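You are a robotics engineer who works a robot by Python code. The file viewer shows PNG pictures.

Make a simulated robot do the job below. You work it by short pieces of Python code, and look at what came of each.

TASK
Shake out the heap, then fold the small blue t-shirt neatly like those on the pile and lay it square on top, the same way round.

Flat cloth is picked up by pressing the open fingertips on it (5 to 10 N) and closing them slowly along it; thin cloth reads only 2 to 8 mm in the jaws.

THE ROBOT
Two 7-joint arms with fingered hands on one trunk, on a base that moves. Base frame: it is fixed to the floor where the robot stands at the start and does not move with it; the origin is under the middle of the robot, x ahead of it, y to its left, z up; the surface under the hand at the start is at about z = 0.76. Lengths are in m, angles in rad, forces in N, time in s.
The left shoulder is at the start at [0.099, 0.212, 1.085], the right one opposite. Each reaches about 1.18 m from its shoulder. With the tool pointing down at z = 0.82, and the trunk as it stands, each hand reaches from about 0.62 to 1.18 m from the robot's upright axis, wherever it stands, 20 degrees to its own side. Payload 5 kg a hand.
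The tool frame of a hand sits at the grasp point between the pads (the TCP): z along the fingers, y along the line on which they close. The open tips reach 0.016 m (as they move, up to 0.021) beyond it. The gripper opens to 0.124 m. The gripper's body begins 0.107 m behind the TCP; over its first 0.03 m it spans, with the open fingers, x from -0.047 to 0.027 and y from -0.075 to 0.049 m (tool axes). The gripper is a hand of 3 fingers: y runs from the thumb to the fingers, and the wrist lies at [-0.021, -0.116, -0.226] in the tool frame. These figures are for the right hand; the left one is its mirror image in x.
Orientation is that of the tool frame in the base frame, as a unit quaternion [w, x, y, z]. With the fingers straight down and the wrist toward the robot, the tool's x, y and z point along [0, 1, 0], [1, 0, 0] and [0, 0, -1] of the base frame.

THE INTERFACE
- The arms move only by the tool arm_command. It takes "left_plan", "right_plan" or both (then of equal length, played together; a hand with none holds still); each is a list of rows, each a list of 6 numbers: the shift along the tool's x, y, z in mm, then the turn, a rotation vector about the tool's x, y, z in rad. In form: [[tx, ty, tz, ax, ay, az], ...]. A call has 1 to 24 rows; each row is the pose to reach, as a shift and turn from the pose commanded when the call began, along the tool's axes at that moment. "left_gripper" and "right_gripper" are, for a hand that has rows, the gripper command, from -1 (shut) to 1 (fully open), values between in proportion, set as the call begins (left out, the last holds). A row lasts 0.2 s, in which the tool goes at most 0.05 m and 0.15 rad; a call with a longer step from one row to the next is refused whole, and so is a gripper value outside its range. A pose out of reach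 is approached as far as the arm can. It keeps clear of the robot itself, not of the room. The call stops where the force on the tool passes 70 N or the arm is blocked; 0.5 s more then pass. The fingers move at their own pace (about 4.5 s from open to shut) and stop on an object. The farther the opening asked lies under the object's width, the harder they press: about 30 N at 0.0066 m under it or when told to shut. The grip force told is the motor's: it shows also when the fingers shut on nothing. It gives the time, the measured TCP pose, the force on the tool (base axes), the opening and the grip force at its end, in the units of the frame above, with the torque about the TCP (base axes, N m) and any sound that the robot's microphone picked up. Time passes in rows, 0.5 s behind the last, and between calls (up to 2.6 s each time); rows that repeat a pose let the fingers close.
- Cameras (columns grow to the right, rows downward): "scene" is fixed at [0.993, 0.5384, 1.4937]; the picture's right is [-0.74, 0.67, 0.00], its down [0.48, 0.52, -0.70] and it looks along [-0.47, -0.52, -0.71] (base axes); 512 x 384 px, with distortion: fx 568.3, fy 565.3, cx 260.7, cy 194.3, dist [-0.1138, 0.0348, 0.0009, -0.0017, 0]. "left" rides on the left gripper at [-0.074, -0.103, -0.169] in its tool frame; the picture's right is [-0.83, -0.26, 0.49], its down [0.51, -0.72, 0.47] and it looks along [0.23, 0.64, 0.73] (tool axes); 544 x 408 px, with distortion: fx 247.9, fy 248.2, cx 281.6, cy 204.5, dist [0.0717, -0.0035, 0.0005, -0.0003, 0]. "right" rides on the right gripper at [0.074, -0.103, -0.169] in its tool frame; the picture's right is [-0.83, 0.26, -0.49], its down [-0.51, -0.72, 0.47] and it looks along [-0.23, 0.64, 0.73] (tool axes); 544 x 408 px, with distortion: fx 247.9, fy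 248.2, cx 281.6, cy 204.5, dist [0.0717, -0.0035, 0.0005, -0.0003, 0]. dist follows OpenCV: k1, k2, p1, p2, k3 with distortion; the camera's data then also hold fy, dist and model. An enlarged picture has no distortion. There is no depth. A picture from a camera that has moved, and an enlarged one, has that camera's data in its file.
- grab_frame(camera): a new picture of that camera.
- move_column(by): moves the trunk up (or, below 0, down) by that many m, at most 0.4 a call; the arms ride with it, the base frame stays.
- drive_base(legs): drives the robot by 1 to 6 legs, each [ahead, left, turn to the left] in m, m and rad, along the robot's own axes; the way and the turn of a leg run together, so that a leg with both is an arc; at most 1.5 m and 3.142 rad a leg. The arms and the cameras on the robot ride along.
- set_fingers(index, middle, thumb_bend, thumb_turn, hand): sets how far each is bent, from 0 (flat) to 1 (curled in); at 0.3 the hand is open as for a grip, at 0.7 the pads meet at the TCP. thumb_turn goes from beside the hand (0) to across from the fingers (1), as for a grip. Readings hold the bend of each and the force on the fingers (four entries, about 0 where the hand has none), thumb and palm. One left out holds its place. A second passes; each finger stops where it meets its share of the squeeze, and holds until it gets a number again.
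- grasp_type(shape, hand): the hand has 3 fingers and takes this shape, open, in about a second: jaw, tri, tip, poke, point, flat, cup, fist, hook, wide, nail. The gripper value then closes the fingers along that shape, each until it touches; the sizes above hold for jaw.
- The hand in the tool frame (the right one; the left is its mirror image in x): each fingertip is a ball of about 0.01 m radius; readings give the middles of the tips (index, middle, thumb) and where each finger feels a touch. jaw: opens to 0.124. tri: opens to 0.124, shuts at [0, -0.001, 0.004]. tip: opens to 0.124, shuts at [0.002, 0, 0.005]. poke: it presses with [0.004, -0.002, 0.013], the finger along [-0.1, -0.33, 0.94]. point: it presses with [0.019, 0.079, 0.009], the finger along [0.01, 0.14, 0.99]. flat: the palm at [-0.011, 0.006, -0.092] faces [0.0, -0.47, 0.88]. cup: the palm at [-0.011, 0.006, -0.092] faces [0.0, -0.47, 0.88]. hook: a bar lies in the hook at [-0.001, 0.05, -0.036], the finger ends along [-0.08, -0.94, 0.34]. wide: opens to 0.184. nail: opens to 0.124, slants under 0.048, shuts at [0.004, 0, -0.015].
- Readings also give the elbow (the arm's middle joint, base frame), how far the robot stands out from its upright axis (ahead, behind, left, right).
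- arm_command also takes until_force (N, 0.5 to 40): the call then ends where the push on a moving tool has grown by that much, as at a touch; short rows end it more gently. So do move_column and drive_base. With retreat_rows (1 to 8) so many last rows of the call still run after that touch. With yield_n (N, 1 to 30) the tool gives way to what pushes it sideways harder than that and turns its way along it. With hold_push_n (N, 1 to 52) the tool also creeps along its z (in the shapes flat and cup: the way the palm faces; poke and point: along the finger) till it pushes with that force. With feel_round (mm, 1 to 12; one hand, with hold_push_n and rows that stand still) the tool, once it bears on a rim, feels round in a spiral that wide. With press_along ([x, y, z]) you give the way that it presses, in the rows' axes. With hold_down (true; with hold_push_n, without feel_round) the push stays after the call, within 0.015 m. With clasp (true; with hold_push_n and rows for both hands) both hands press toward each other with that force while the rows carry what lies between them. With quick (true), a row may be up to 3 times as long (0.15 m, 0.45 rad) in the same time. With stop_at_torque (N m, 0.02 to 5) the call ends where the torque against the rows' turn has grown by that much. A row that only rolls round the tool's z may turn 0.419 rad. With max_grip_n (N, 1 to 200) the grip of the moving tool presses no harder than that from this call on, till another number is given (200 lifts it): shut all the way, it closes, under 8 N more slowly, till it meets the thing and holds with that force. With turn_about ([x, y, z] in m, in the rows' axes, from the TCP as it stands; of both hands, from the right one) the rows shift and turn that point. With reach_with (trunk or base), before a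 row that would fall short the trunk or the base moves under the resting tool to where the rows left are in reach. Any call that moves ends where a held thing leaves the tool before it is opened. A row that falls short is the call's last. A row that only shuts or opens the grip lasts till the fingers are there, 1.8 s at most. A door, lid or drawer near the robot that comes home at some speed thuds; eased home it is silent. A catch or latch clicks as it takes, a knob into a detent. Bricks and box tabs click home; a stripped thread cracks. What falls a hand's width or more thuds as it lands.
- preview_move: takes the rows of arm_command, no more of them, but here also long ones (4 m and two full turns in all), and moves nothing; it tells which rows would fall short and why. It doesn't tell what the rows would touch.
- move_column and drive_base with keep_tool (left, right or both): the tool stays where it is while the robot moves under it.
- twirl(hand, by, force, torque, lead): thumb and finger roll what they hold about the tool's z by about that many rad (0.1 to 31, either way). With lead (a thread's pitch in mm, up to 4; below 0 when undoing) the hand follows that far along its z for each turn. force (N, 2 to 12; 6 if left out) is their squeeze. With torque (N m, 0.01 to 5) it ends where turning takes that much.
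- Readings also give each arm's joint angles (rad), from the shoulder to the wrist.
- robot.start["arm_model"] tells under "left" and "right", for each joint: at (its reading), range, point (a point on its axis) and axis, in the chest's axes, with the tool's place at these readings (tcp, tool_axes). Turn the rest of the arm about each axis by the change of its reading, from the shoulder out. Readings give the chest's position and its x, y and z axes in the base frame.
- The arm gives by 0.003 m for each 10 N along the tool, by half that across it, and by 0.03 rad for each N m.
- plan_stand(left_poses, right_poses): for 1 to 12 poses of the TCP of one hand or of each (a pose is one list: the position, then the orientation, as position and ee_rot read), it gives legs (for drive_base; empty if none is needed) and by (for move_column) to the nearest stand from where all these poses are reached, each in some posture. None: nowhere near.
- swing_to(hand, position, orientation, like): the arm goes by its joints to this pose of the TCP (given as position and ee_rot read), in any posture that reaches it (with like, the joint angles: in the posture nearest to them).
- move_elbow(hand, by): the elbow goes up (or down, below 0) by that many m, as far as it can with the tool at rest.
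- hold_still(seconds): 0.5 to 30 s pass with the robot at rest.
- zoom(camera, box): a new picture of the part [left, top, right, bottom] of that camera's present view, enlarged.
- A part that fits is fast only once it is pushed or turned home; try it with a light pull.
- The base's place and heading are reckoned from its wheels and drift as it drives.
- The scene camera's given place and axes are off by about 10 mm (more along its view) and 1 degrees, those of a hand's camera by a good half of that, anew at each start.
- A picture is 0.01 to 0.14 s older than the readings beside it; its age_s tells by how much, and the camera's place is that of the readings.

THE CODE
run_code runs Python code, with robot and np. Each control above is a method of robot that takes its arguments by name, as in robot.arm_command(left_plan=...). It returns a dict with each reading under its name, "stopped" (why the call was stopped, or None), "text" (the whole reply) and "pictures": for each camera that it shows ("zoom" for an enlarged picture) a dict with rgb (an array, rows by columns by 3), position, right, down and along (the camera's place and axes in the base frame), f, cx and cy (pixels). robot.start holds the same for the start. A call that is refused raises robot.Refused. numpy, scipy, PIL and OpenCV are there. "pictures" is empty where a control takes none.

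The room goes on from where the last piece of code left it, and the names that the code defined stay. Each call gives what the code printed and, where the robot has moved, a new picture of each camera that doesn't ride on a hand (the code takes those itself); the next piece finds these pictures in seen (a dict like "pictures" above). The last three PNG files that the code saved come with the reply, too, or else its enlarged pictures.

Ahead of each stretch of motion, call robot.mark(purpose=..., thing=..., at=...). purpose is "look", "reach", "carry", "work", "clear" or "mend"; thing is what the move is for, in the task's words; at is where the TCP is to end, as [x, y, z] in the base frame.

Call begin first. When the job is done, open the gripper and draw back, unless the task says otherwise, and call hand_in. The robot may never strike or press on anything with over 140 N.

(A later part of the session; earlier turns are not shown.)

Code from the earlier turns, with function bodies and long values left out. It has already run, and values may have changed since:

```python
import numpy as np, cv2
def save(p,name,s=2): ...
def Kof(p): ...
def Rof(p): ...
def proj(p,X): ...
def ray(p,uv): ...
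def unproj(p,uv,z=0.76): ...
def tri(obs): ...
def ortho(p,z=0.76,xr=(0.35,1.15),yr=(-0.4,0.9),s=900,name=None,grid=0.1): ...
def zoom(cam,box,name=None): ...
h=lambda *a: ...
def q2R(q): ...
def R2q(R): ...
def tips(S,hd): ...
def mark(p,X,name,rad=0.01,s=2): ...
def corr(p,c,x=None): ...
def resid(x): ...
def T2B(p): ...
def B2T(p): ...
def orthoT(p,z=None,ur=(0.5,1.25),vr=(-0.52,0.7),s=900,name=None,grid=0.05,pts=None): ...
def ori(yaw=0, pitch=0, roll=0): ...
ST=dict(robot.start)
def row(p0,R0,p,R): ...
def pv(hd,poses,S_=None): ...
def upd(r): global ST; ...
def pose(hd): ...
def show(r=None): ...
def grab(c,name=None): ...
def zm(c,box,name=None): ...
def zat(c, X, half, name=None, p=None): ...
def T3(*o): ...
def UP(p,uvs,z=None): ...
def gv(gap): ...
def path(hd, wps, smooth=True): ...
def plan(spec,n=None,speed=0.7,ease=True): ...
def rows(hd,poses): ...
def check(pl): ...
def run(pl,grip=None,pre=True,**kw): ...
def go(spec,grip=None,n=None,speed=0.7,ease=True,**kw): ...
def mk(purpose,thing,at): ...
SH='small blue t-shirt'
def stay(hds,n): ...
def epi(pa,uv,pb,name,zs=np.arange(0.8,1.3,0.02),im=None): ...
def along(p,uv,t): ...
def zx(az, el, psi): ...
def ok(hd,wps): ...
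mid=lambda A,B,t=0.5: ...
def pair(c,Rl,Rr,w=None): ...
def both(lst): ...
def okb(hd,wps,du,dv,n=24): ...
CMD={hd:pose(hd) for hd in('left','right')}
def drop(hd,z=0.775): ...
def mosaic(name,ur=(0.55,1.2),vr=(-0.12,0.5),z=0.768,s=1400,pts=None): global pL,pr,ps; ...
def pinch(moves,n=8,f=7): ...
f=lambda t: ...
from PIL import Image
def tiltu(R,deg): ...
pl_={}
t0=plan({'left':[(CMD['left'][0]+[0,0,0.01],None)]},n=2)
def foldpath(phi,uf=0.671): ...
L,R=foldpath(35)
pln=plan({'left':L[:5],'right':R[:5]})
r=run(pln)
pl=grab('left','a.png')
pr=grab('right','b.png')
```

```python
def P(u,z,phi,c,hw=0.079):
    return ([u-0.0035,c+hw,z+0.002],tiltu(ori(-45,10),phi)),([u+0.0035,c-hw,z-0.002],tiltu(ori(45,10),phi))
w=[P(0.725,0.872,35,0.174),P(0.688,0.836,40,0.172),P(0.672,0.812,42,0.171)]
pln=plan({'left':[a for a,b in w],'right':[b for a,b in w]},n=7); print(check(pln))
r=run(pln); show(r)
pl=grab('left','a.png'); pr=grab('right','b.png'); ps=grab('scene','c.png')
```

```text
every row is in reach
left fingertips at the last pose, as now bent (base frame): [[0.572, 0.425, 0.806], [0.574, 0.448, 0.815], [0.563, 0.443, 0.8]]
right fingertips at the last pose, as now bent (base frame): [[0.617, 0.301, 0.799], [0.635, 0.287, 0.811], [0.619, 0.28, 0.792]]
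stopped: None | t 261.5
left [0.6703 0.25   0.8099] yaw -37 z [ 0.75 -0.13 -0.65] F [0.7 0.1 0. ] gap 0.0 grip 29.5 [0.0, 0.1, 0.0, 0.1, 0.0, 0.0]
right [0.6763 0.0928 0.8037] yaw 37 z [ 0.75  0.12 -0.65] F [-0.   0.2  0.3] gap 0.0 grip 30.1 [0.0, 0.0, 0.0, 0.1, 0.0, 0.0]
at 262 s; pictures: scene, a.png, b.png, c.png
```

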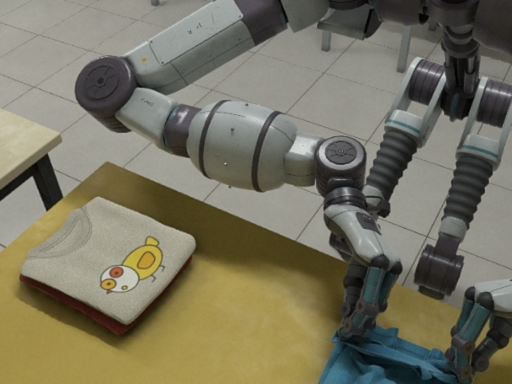

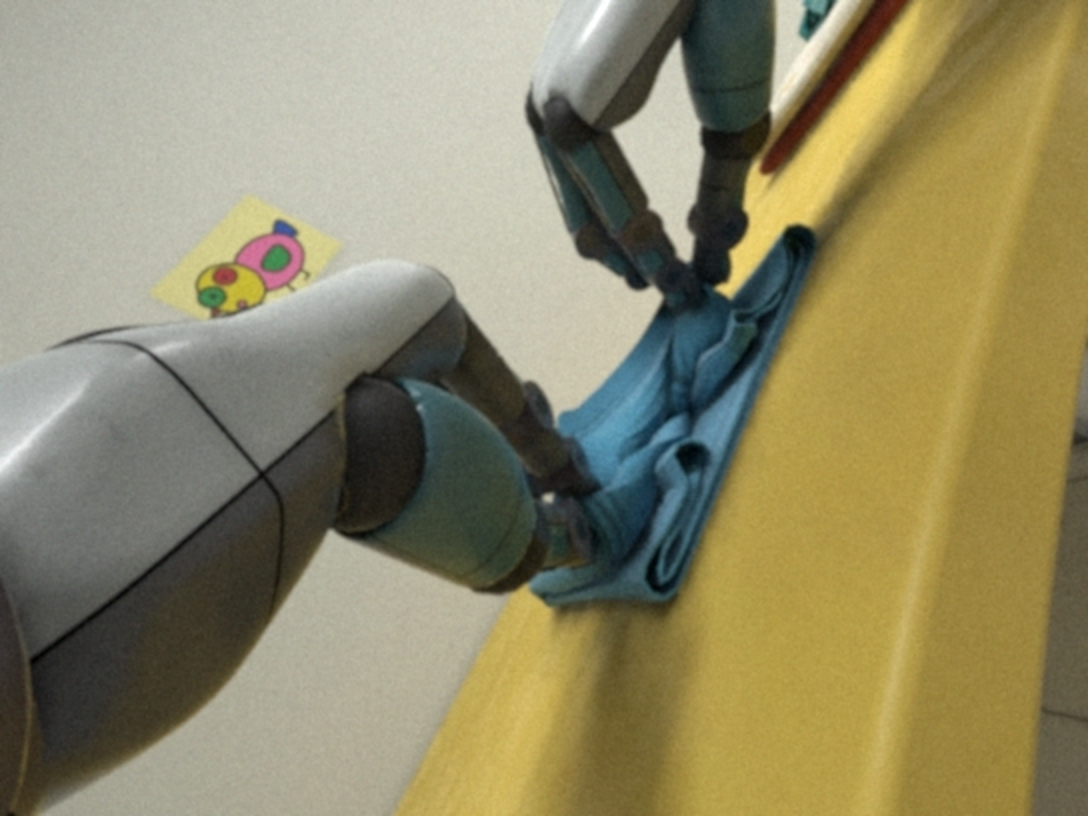

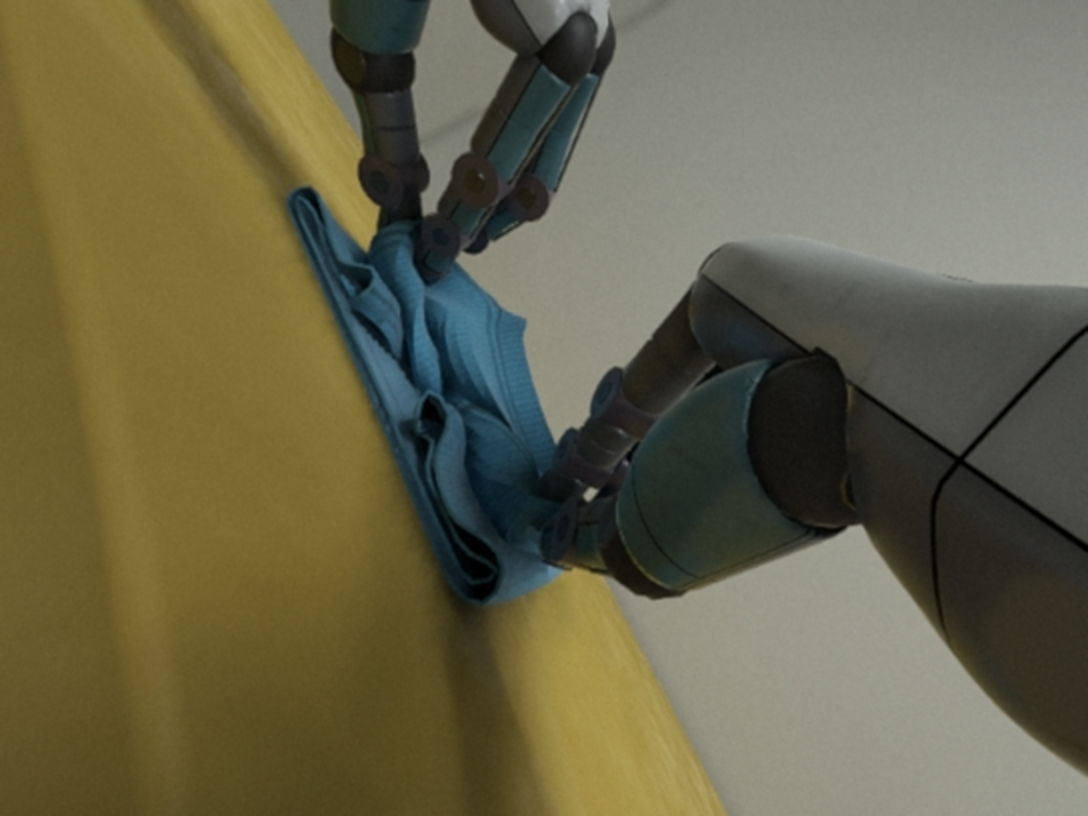

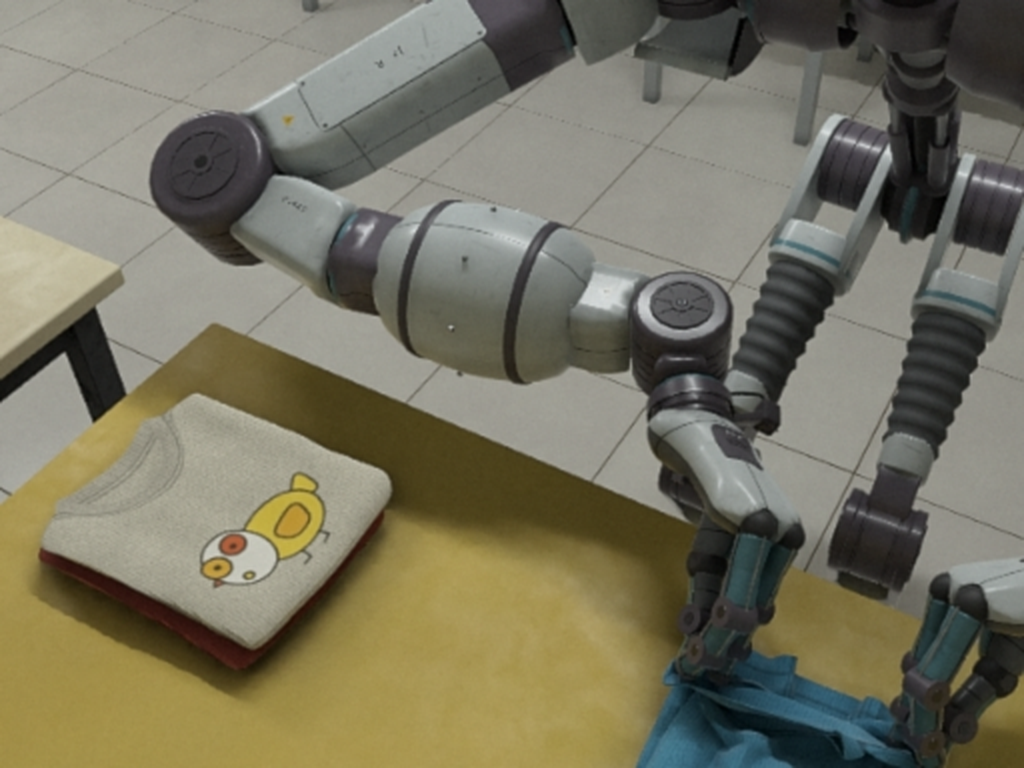

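```python
print(T3((pl,(561,414)),(pr,(526,320))))
zs=zm('scene',[310,300,480,384],'a.png'); zl=zm('left',[260,100,420,320],'b.png'); zr=zm('right',[130,85,300,310],'c.png')
```

```text
(array([0.7003, 0.1999, 0.8287]), array([0.0037, 0.0037]))
at 262 s; pictures: a.png, b.png, c.png
```

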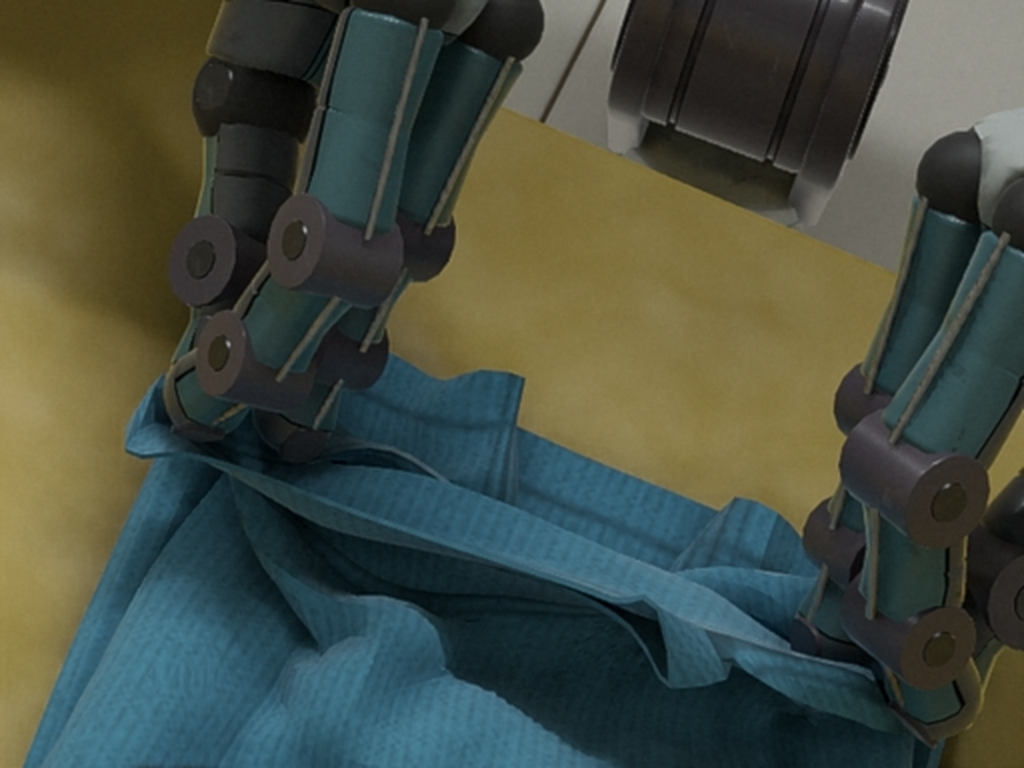

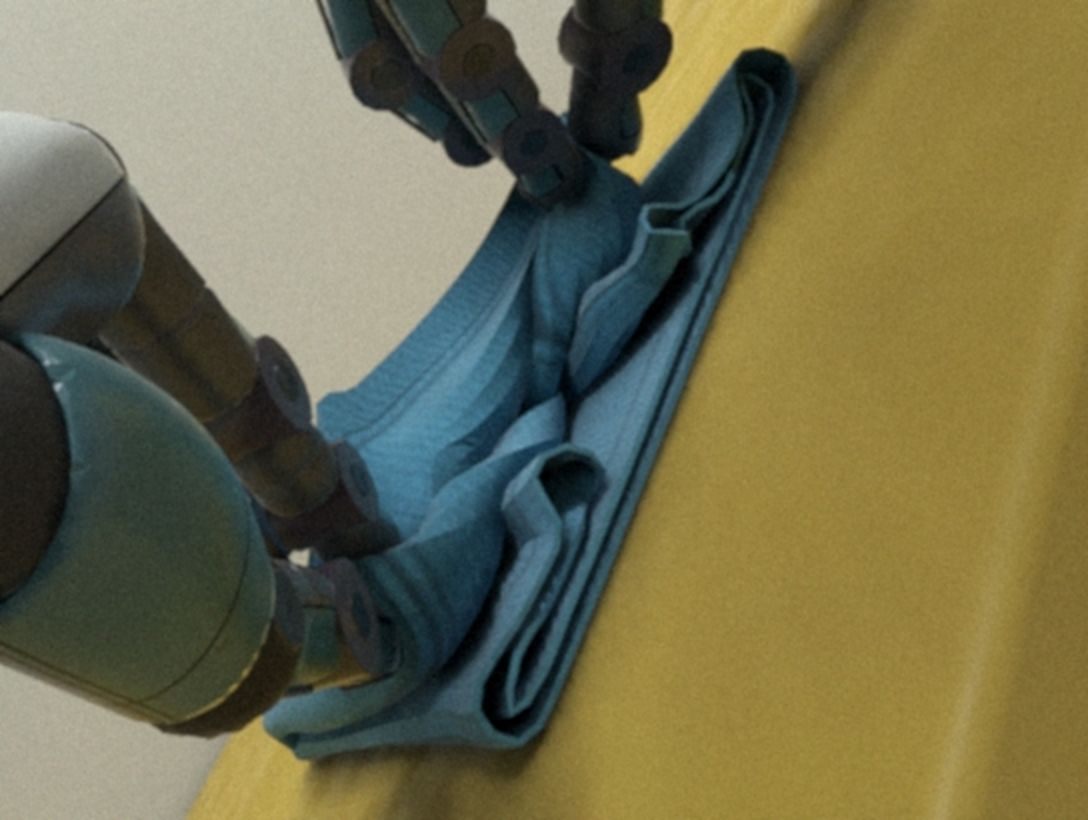

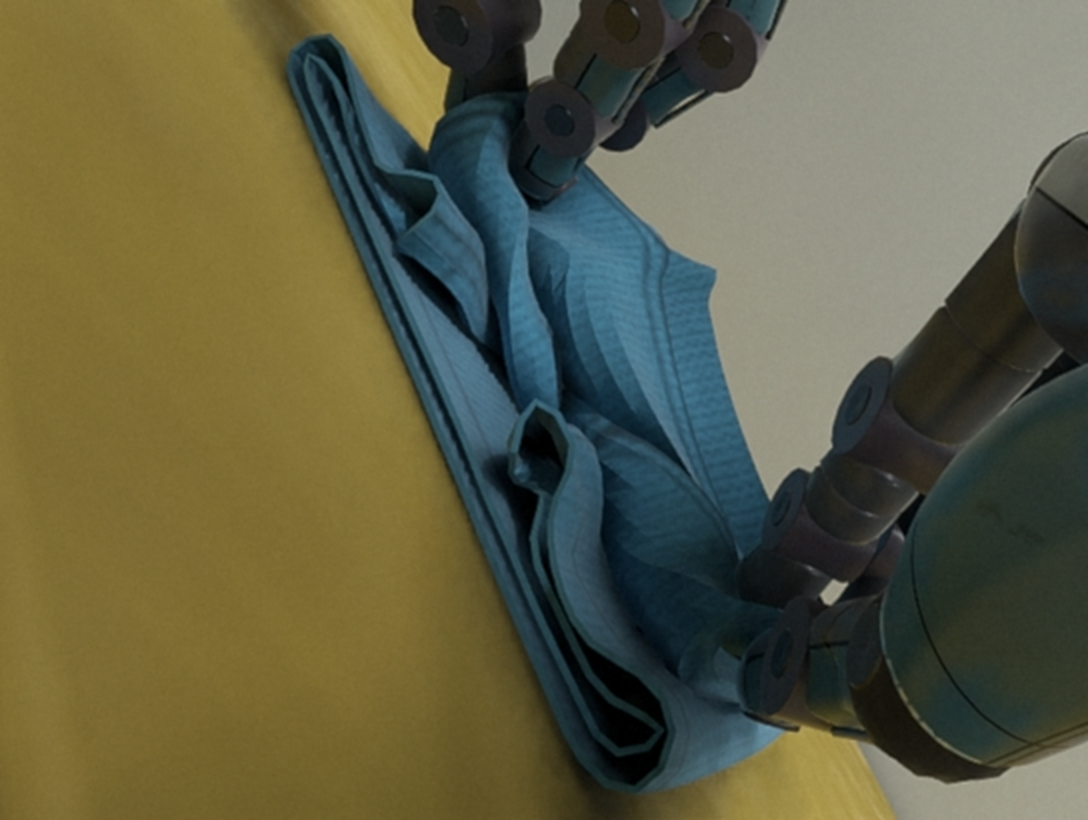

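```python
mk('clear',SH,[0.65,0.27,0.86])
r=run(stay(['left','right'],5),grip={'left':0.03,'right':0.03},pre=False)
pln=plan({'left':[([0.655,0.258,0.838],tiltu(ori(-45,10),38)),([0.66,0.275,0.875],tiltu(ori(-48,10),18))],'right':[([0.662,0.084,0.833],tiltu(ori(45,10),38)),([0.665,0.068,0.872],tiltu(ori(48,10),18))]}); print(check(pln)[:100])
r=run(pln); show(r)
pl=grab('left','a.png'); pr=grab('right','b.png'); zs=zm('scene',[310,290,490,384],'c.png')
```

```text
left hand would fall short: row 2 (row 2: joint 4 at its end (1 is at the shoulder); short by 0.019 
NOT RUN: left hand would fall short: row 2 (row 2: joint 4 at its end (1 is at the shoulder); short by 0.019 m and 0.087 rad; another posture of the arm reaches the last pose; with reach_with the robot looks for a place from which the rows are in reach)
left fingertips at the last pose, as now bent (base frame): [[0.568, 0.439, 0.874], [0.579, 0.459, 0.881], [0.532, 0.472, 0.859]]
right fingertips at the last pose, as now bent (base frame): [[0.619, 0.288, 0.869], [0.639, 0.278, 0.874], [0.608, 0.24, 0.853]]
Traceback (most recent call last):
  File "code133", line 4, in <module>
    r=run(pln); show(r)
  File "code17", line 35, in run
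    if not tx.startswith('every'): print('NOT RUN:',tx); raise RuntimeError('reach')
                                                         ^^^^^^^^^^^^^^^^^^^^^^^^^^^
RuntimeError: reach
at 263 s; pictures: scene
```

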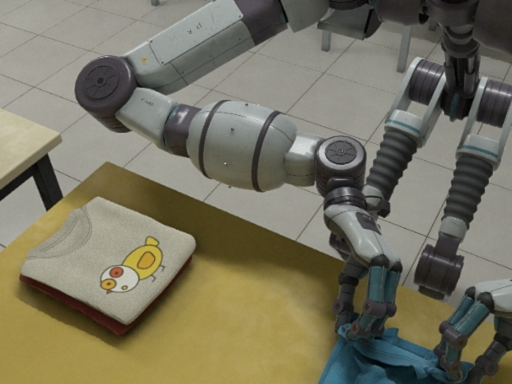

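```python
print(np.round(ST['left_joint angles'],2), np.round(ST['right_joint angles'],2))
zs=zm('scene',[310,290,490,384],'a.png'); zl=zm('left',[260,100,420,320],'b.png'); zr=zm('right',[130,85,300,310],'c.png')
pln=plan({'left':[([0.664,0.258,0.84],tiltu(ori(-45,10),32)),([0.68,0.275,0.875],tiltu(ori(-48,10),12))],'right':[([0.668,0.084,0.835],tiltu(ori(45,10),32)),([0.685,0.068,0.872],tiltu(ori(48,10),12))]},n=6); print(check(pln)[:200])
```

```text
[-0.85  1.67  0.89  2.48 -0.75 -0.56  1.5 ] [ 1.73  0.74 -1.67  2.44 -0.37 -1.16  1.  ]
every row is in reach
left fingertips at the last pose, as now bent (base frame): [[0.588, 0.444, 0.873], [0.599, 0.465, 0.878], [0.55, 0.478, 0.861]]
right fingertips at the last pose, as now bent (b
at 263 s; pictures: scene, a.png, b.png, c.png
```

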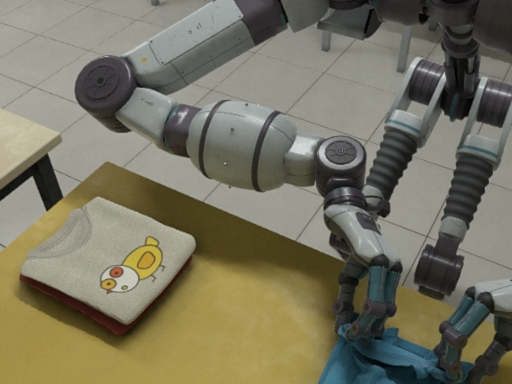

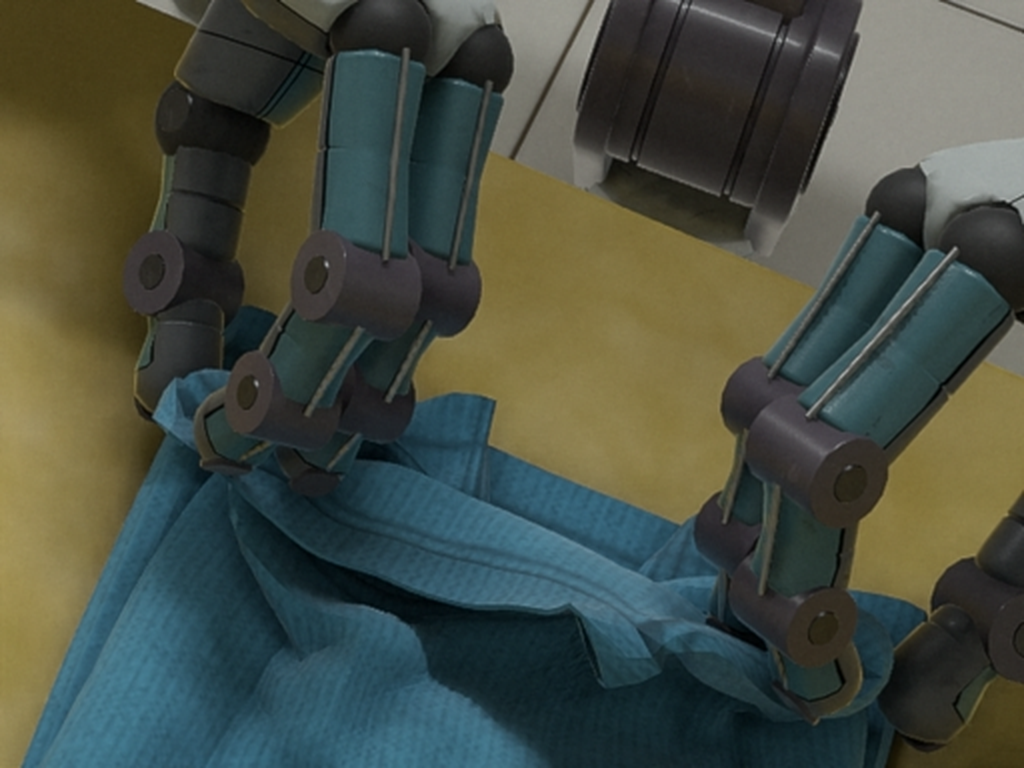

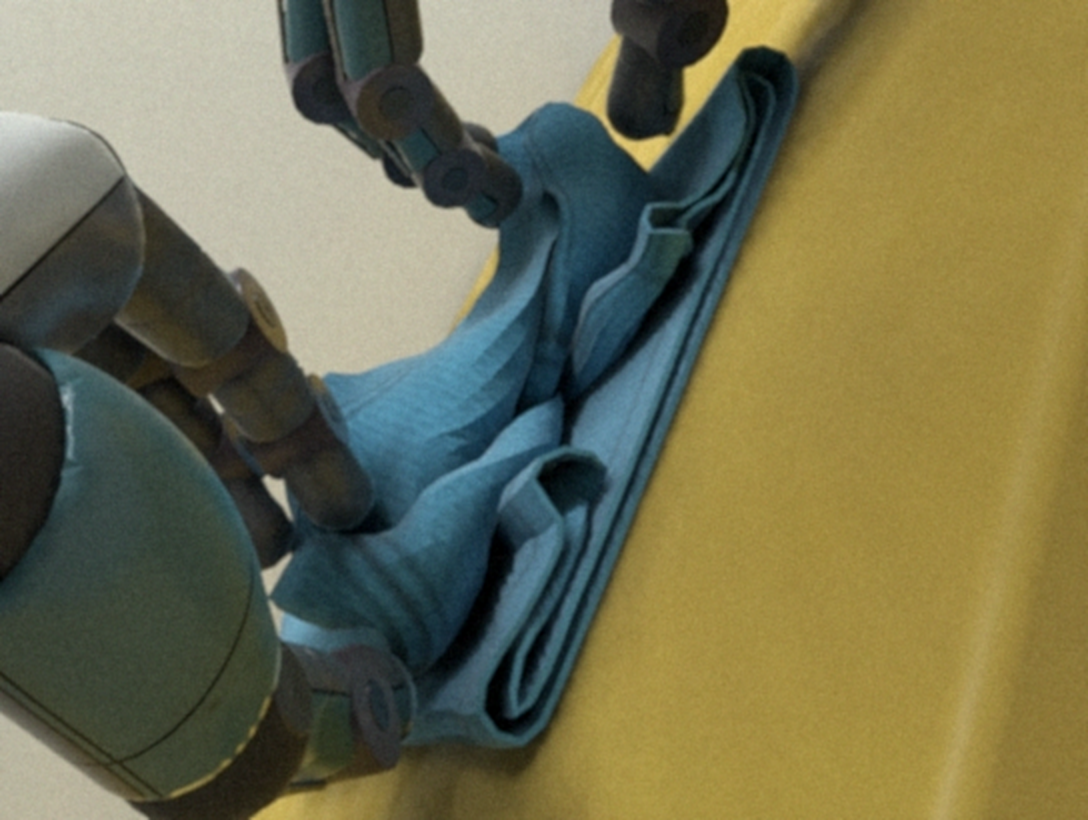

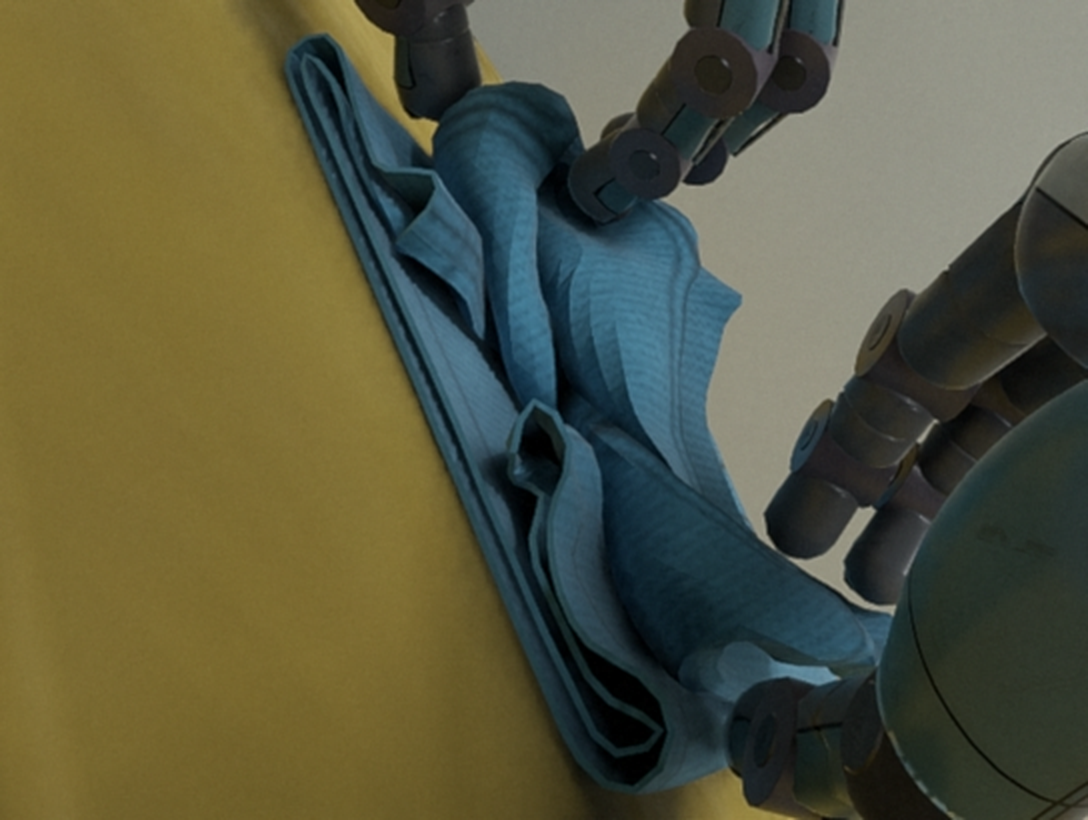

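```python
pln=plan({'left':[([0.666,0.263,0.826],tiltu(ori(-45,10),37)),([0.672,0.275,0.855],tiltu(ori(-46,10),24)),([0.70,0.285,0.885],tiltu(ori(-50,10),6))],'right':[([0.672,0.079,0.822],tiltu(ori(45,10),37)),([0.677,0.066,0.852],tiltu(ori(46,10),24)),([0.70,0.056,0.882],tiltu(ori(50,10),6))]},n=8); print(check(pln)[:200])
r=run(pln); show(r)
pl=grab('left','a.png'); pr=grab('right','b.png'); zs=zm('scene',[310,290,490,384],'c.png')
```

```text
every row is in reach
left fingertips at the last pose, as now bent (base frame): [[0.603, 0.459, 0.882], [0.616, 0.48, 0.885], [0.566, 0.494, 0.872]]
right fingertips at the last pose, as now bent (b
stopped: None | t 265.7
left [0.7015 0.2852 0.8816] yaw -50 z [ 0.21 -0.14 -0.97] F [ 0.2  0.  -0.2] gap 0.0313 grip 0.2 [0.1, 0.0, 0.0, 0.0, 0.0, 0.0]
right [0.7005 0.0563 0.8758] yaw 50 z [ 0.22  0.14 -0.97] F [ 0.3 -0.1  0.2] gap 0.0309 grip 0.0 [0.0, 0.0, 0.0, 0.0, 0.1, 0.1]
at 266 s; pictures: scene, a.png, b.png, c.png
```

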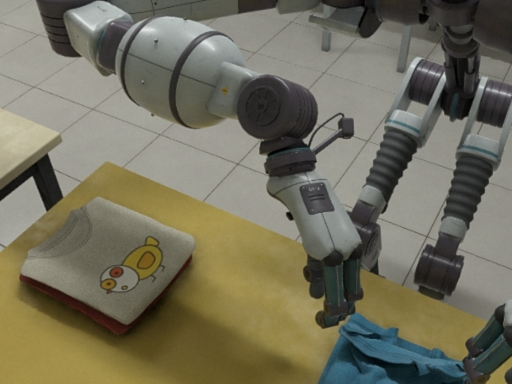

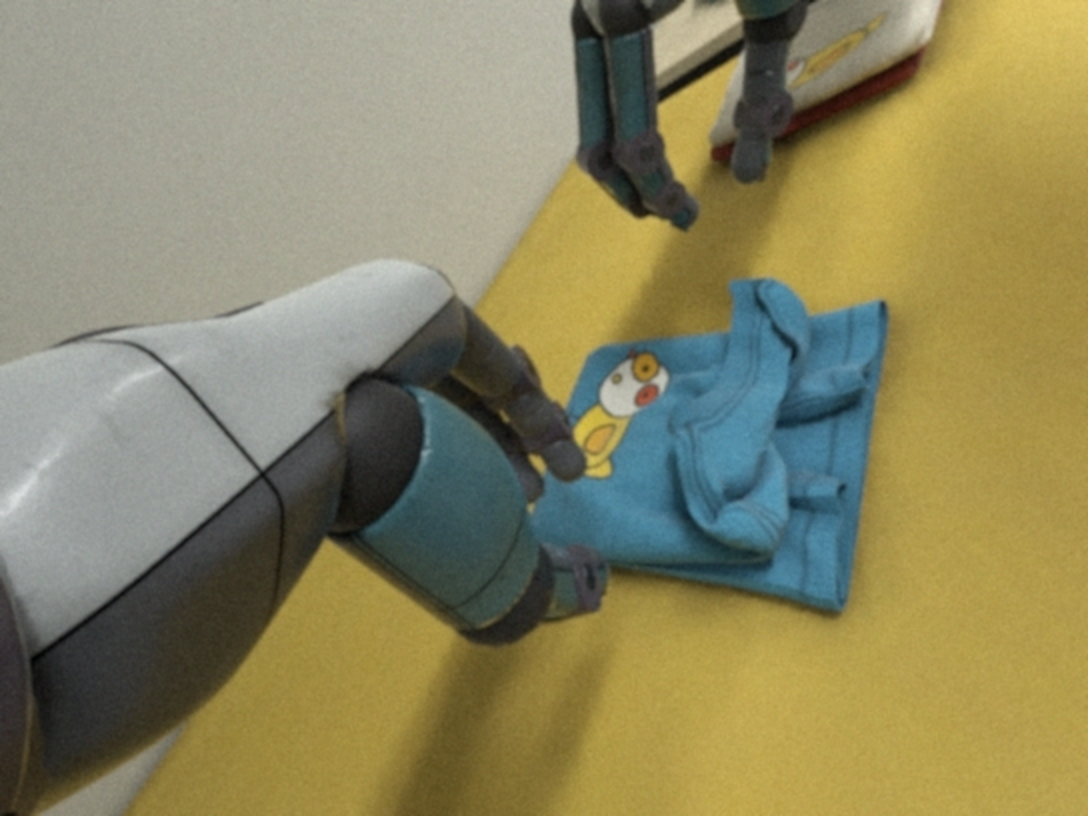

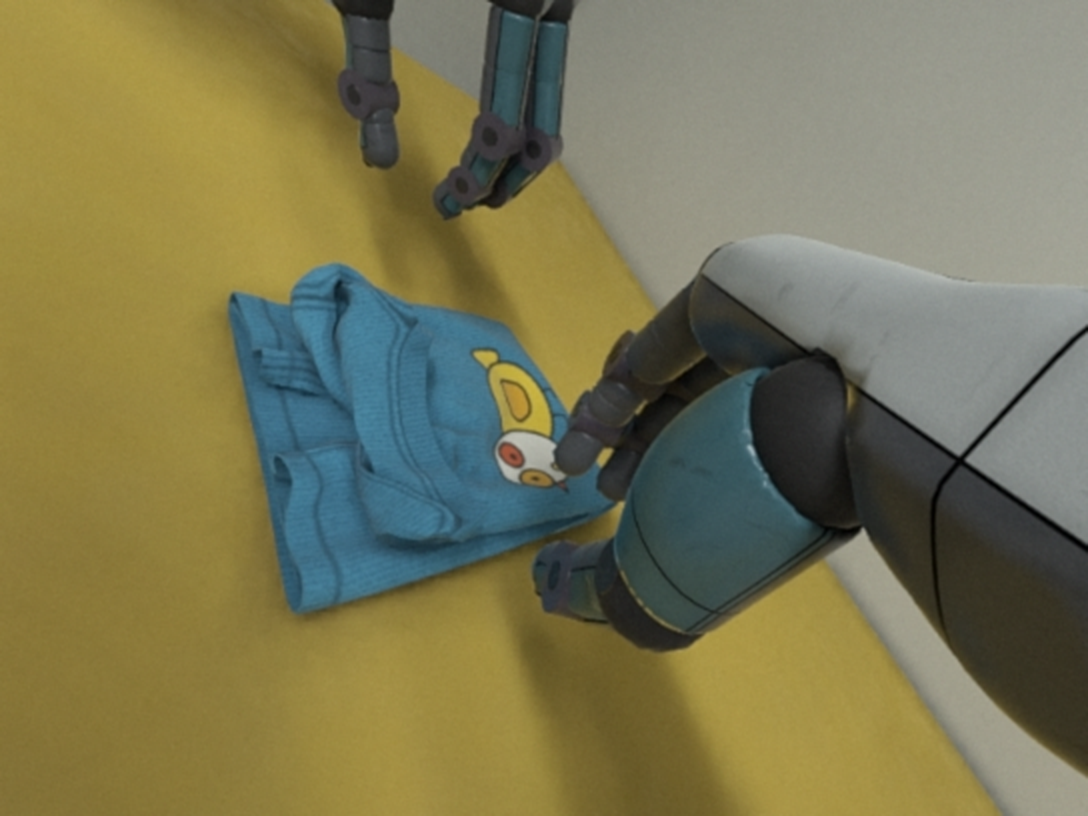

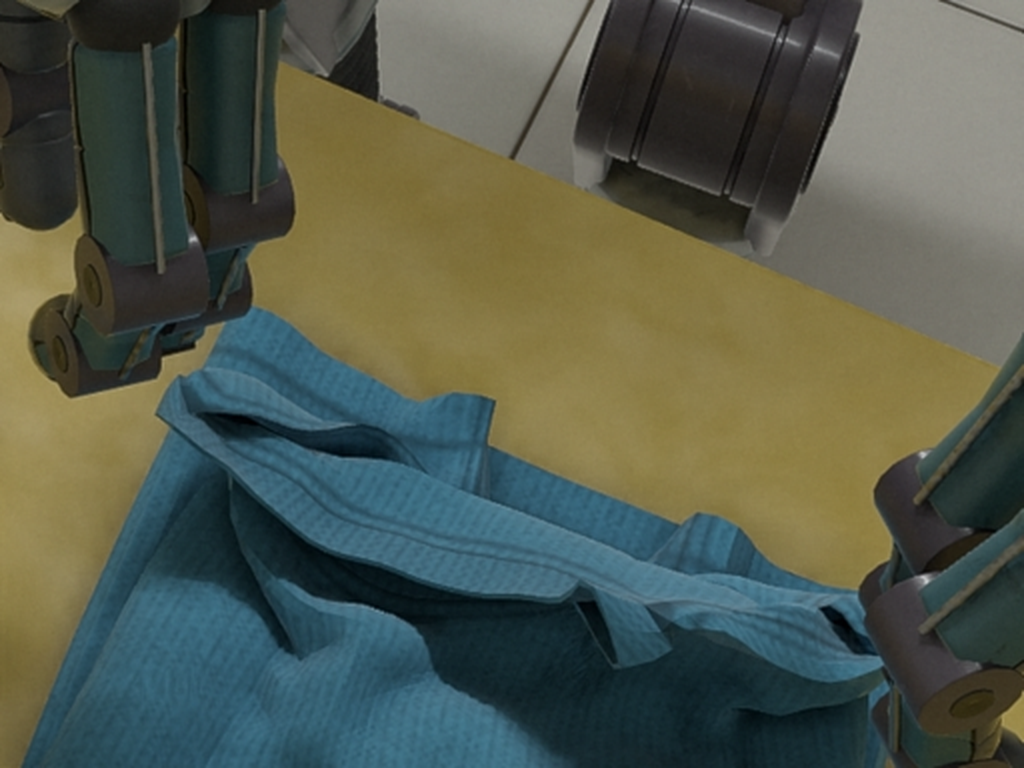

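```python
def side(files,out):
    ims=[Image.open(f).copy() for f in files]; im=Image.new('RGB',(sum(i.width for i in ims),ims[0].height)); x=0
    for i in ims: im.paste(i,(x,0)); x+=i.width
    im.save(out)
def two(z,ur,vr,s=2400,out='c.png'):
    orthoT(pl,z,ur,vr,s,'/tmp/o1.png',grid=0.02); orthoT(pr,z,ur,vr,s,'/tmp/o2.png',grid=0.02); side(['/tmp/o1.png','/tmp/o2.png'],out)
two(0.78,(0.6,0.92),(0.02,0.32))
zl=zm('left',[270,125,460,320],'a.png'); zr=zm('right',[105,120,315,315],'b.png')
```

```text
at 266 s; pictures: c.png, a.png, b.png
```

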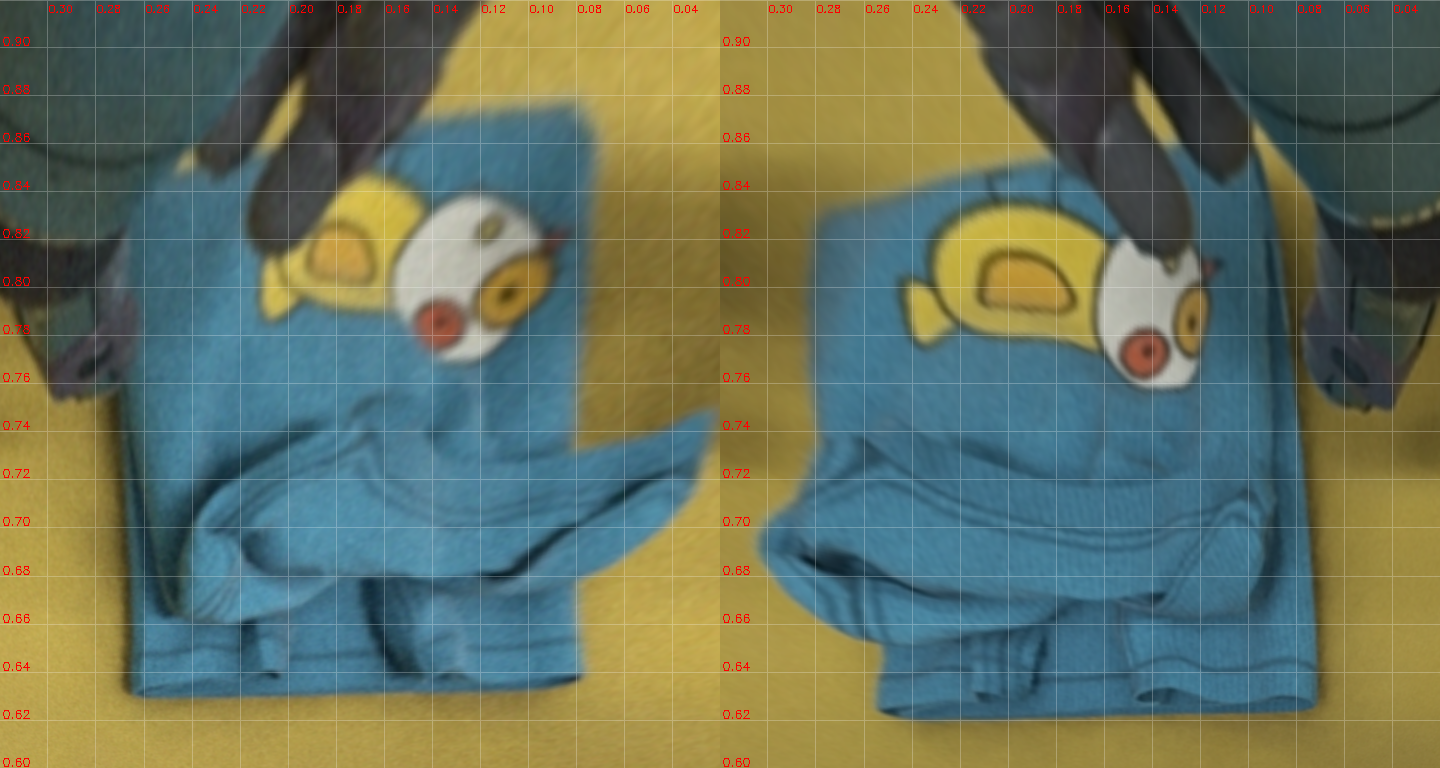

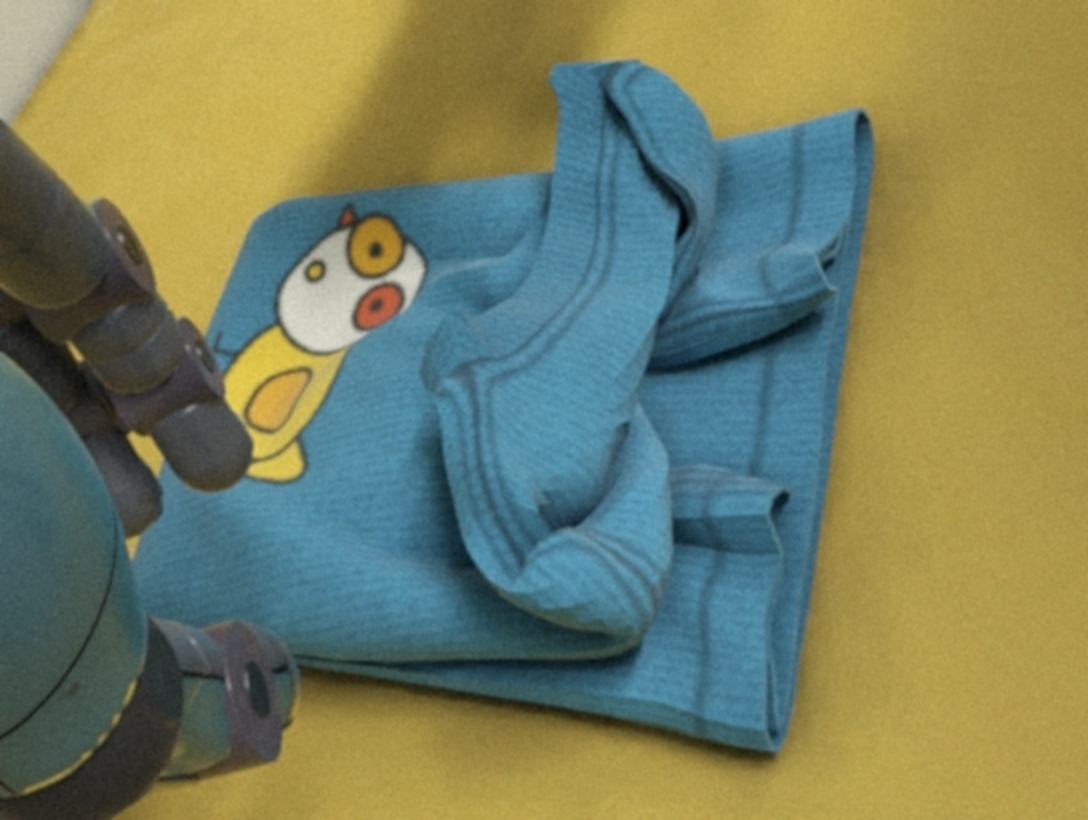

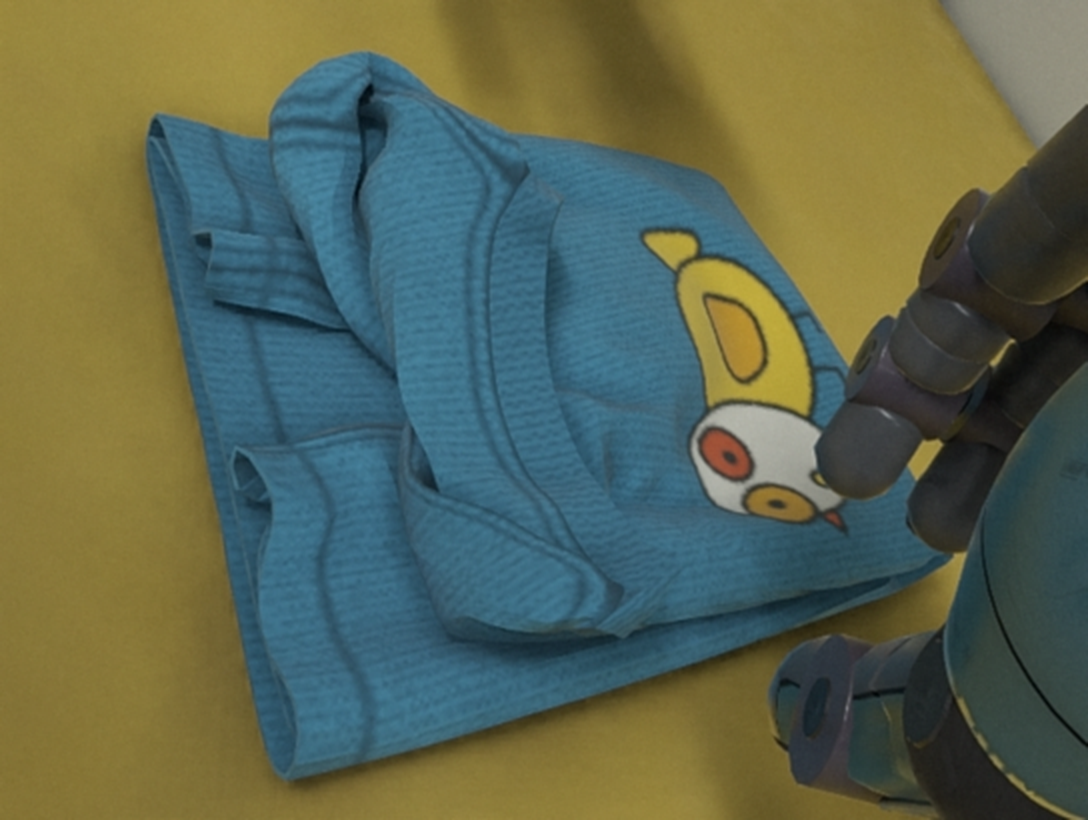

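```python
for nm,a,b,c in (('red eye',(380,307),(729,457),None),('yellow eye',(376,247),(781,505),None),('tail tip',(303,474),(642,235),None),('beak',(349,205),(848,534),None),
  ('L collar seam',(432,390),(528,170),(665,650)),('L collar tip',(450,318),(562,205),(578,583)),('R collar tip',(552,68),(672,568),(158,412)),('R seam',(607,75),(622,590),None),('L corner',(508,590),(372,62),None),
  ('hem R',(862,112),(288,778),None),('hem L',(780,752),(155,116),None)):
    v=[(zl,a),(zr,b)]
    print(nm,T3(*v), T3(*(v+[(zs,c)])) if c else '')
print(UP(zr,[(950,560),(715,178)],0.77), UP(zl,[(262,215),(135,560)],0.785))
```

```text
red eye (array([0.7764, 0.1415, 0.7818]), array([0.0033, 0.0033])) 
yellow eye (array([0.7827, 0.119 , 0.7889]), array([0.0036, 0.0036])) 
tail tip (array([0.7622, 0.22  , 0.7988]), array([0.0033, 0.0033])) 
beak (array([0.7972, 0.1028, 0.7966]), array([0.0035, 0.0035])) 
L collar seam (array([0.7024, 0.2093, 0.8276]), array([0.0041, 0.0041])) (array([0.7041, 0.2102, 0.826 ]), array([0.0043, 0.0044, 0.0018]))
L collar tip (array([0.7022, 0.1902, 0.8335]), array([0.0027, 0.0027])) (array([0.703 , 0.1895, 0.8328]), array([0.0025, 0.003 , 0.0012]))
R collar tip (array([0.705 , 0.0869, 0.8239]), array([0.005, 0.005])) (array([0.7054, 0.0855, 0.8237]), array([0.0049, 0.0054, 0.0018]))
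R seam (array([0.6926, 0.0856, 0.8168]), array([0.0031, 0.0031])) 
L corner (array([0.6728, 0.2546, 0.8158]), array([0.0038, 0.0038])) 
hem R (array([0.6343, 0.0734, 0.7736]), array([0.0048, 0.0048])) 
hem L (array([0.6293, 0.2627, 0.7722]), array([0.0027, 0.0027])) 
[[0.8711 0.0986 0.77  ]
 [0.8427 0.29   0.77  ]] [[0.8652 0.0845 0.785 ]
 [0.8397 0.25   0.785 ]]
at 266 s; pictures: none, as the robot has not moved
```

```python
RL=ori(-48,2); RR=ori(48,2)
specA={'left':[([0.725,0.25,0.87],ori(-48,6)),([0.722,0.238,0.83],RL)],'right':[([0.725,0.08,0.862],ori(48,6)),([0.722,0.089,0.821],RR)]}
specB={'left':[([0.675,0.240,0.829],RL),([0.640,0.243,0.819],RL),([0.615,0.245,0.809],RL)],'right':[([0.675,0.088,0.819],RR),([0.638,0.087,0.812],RR),([0.608,0.086,0.804],RR)]}
print(check(plan({h:specA[h]+specB[h] for h in specA},n=14)))
mk('work','collar of the '+SH,[0.615,0.245,0.809])
r=go(specA,n=5); show(r)
for hd in ('left','right'): print(np.round(B2T(np.array(tips(ST,hd))),4))
zm('left',[230,130,430,330],'a.png'); zm('right',[150,130,350,330],'b.png'); zm('scene',[310,290,490,384],'c.png')
```

```text
every row is in reach
left fingertips at the last pose, as now bent (base frame): [[0.533, 0.397, 0.802], [0.546, 0.417, 0.802], [0.494, 0.429, 0.802]]
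right fingertips at the last pose, as now bent (base frame): [[0.559, 0.289, 0.794], [0.58, 0.278, 0.794], [0.545, 0.239, 0.794]]
stopped: None | t 267.1
left [0.723  0.2381 0.8263] yaw -48 z [ 0.02 -0.03 -1.  ] F [0.  0.8 0.3] gap 0.0313 grip 0.0 [0.1, 0.2, 0.0, 0.1, 0.0, 0.1]
right [0.7232 0.0892 0.815 ] yaw 48 z [ 0.03  0.03 -1.  ] F [0.4 0.2 0.2] gap 0.0309 grip 0.0 [0.0, 0.0, 0.0, 0.0, 0.0, 0.0]
[[0.733  0.2145 0.8217]
 [0.7519 0.2302 0.8219]
 [0.7066 0.2572 0.8227]]
[[0.7348 0.1134 0.8103]
 [0.7505 0.0967 0.8108]
 [0.706  0.0694 0.8119]]
at 267 s; pictures: scene, a.png, b.png, c.png
```

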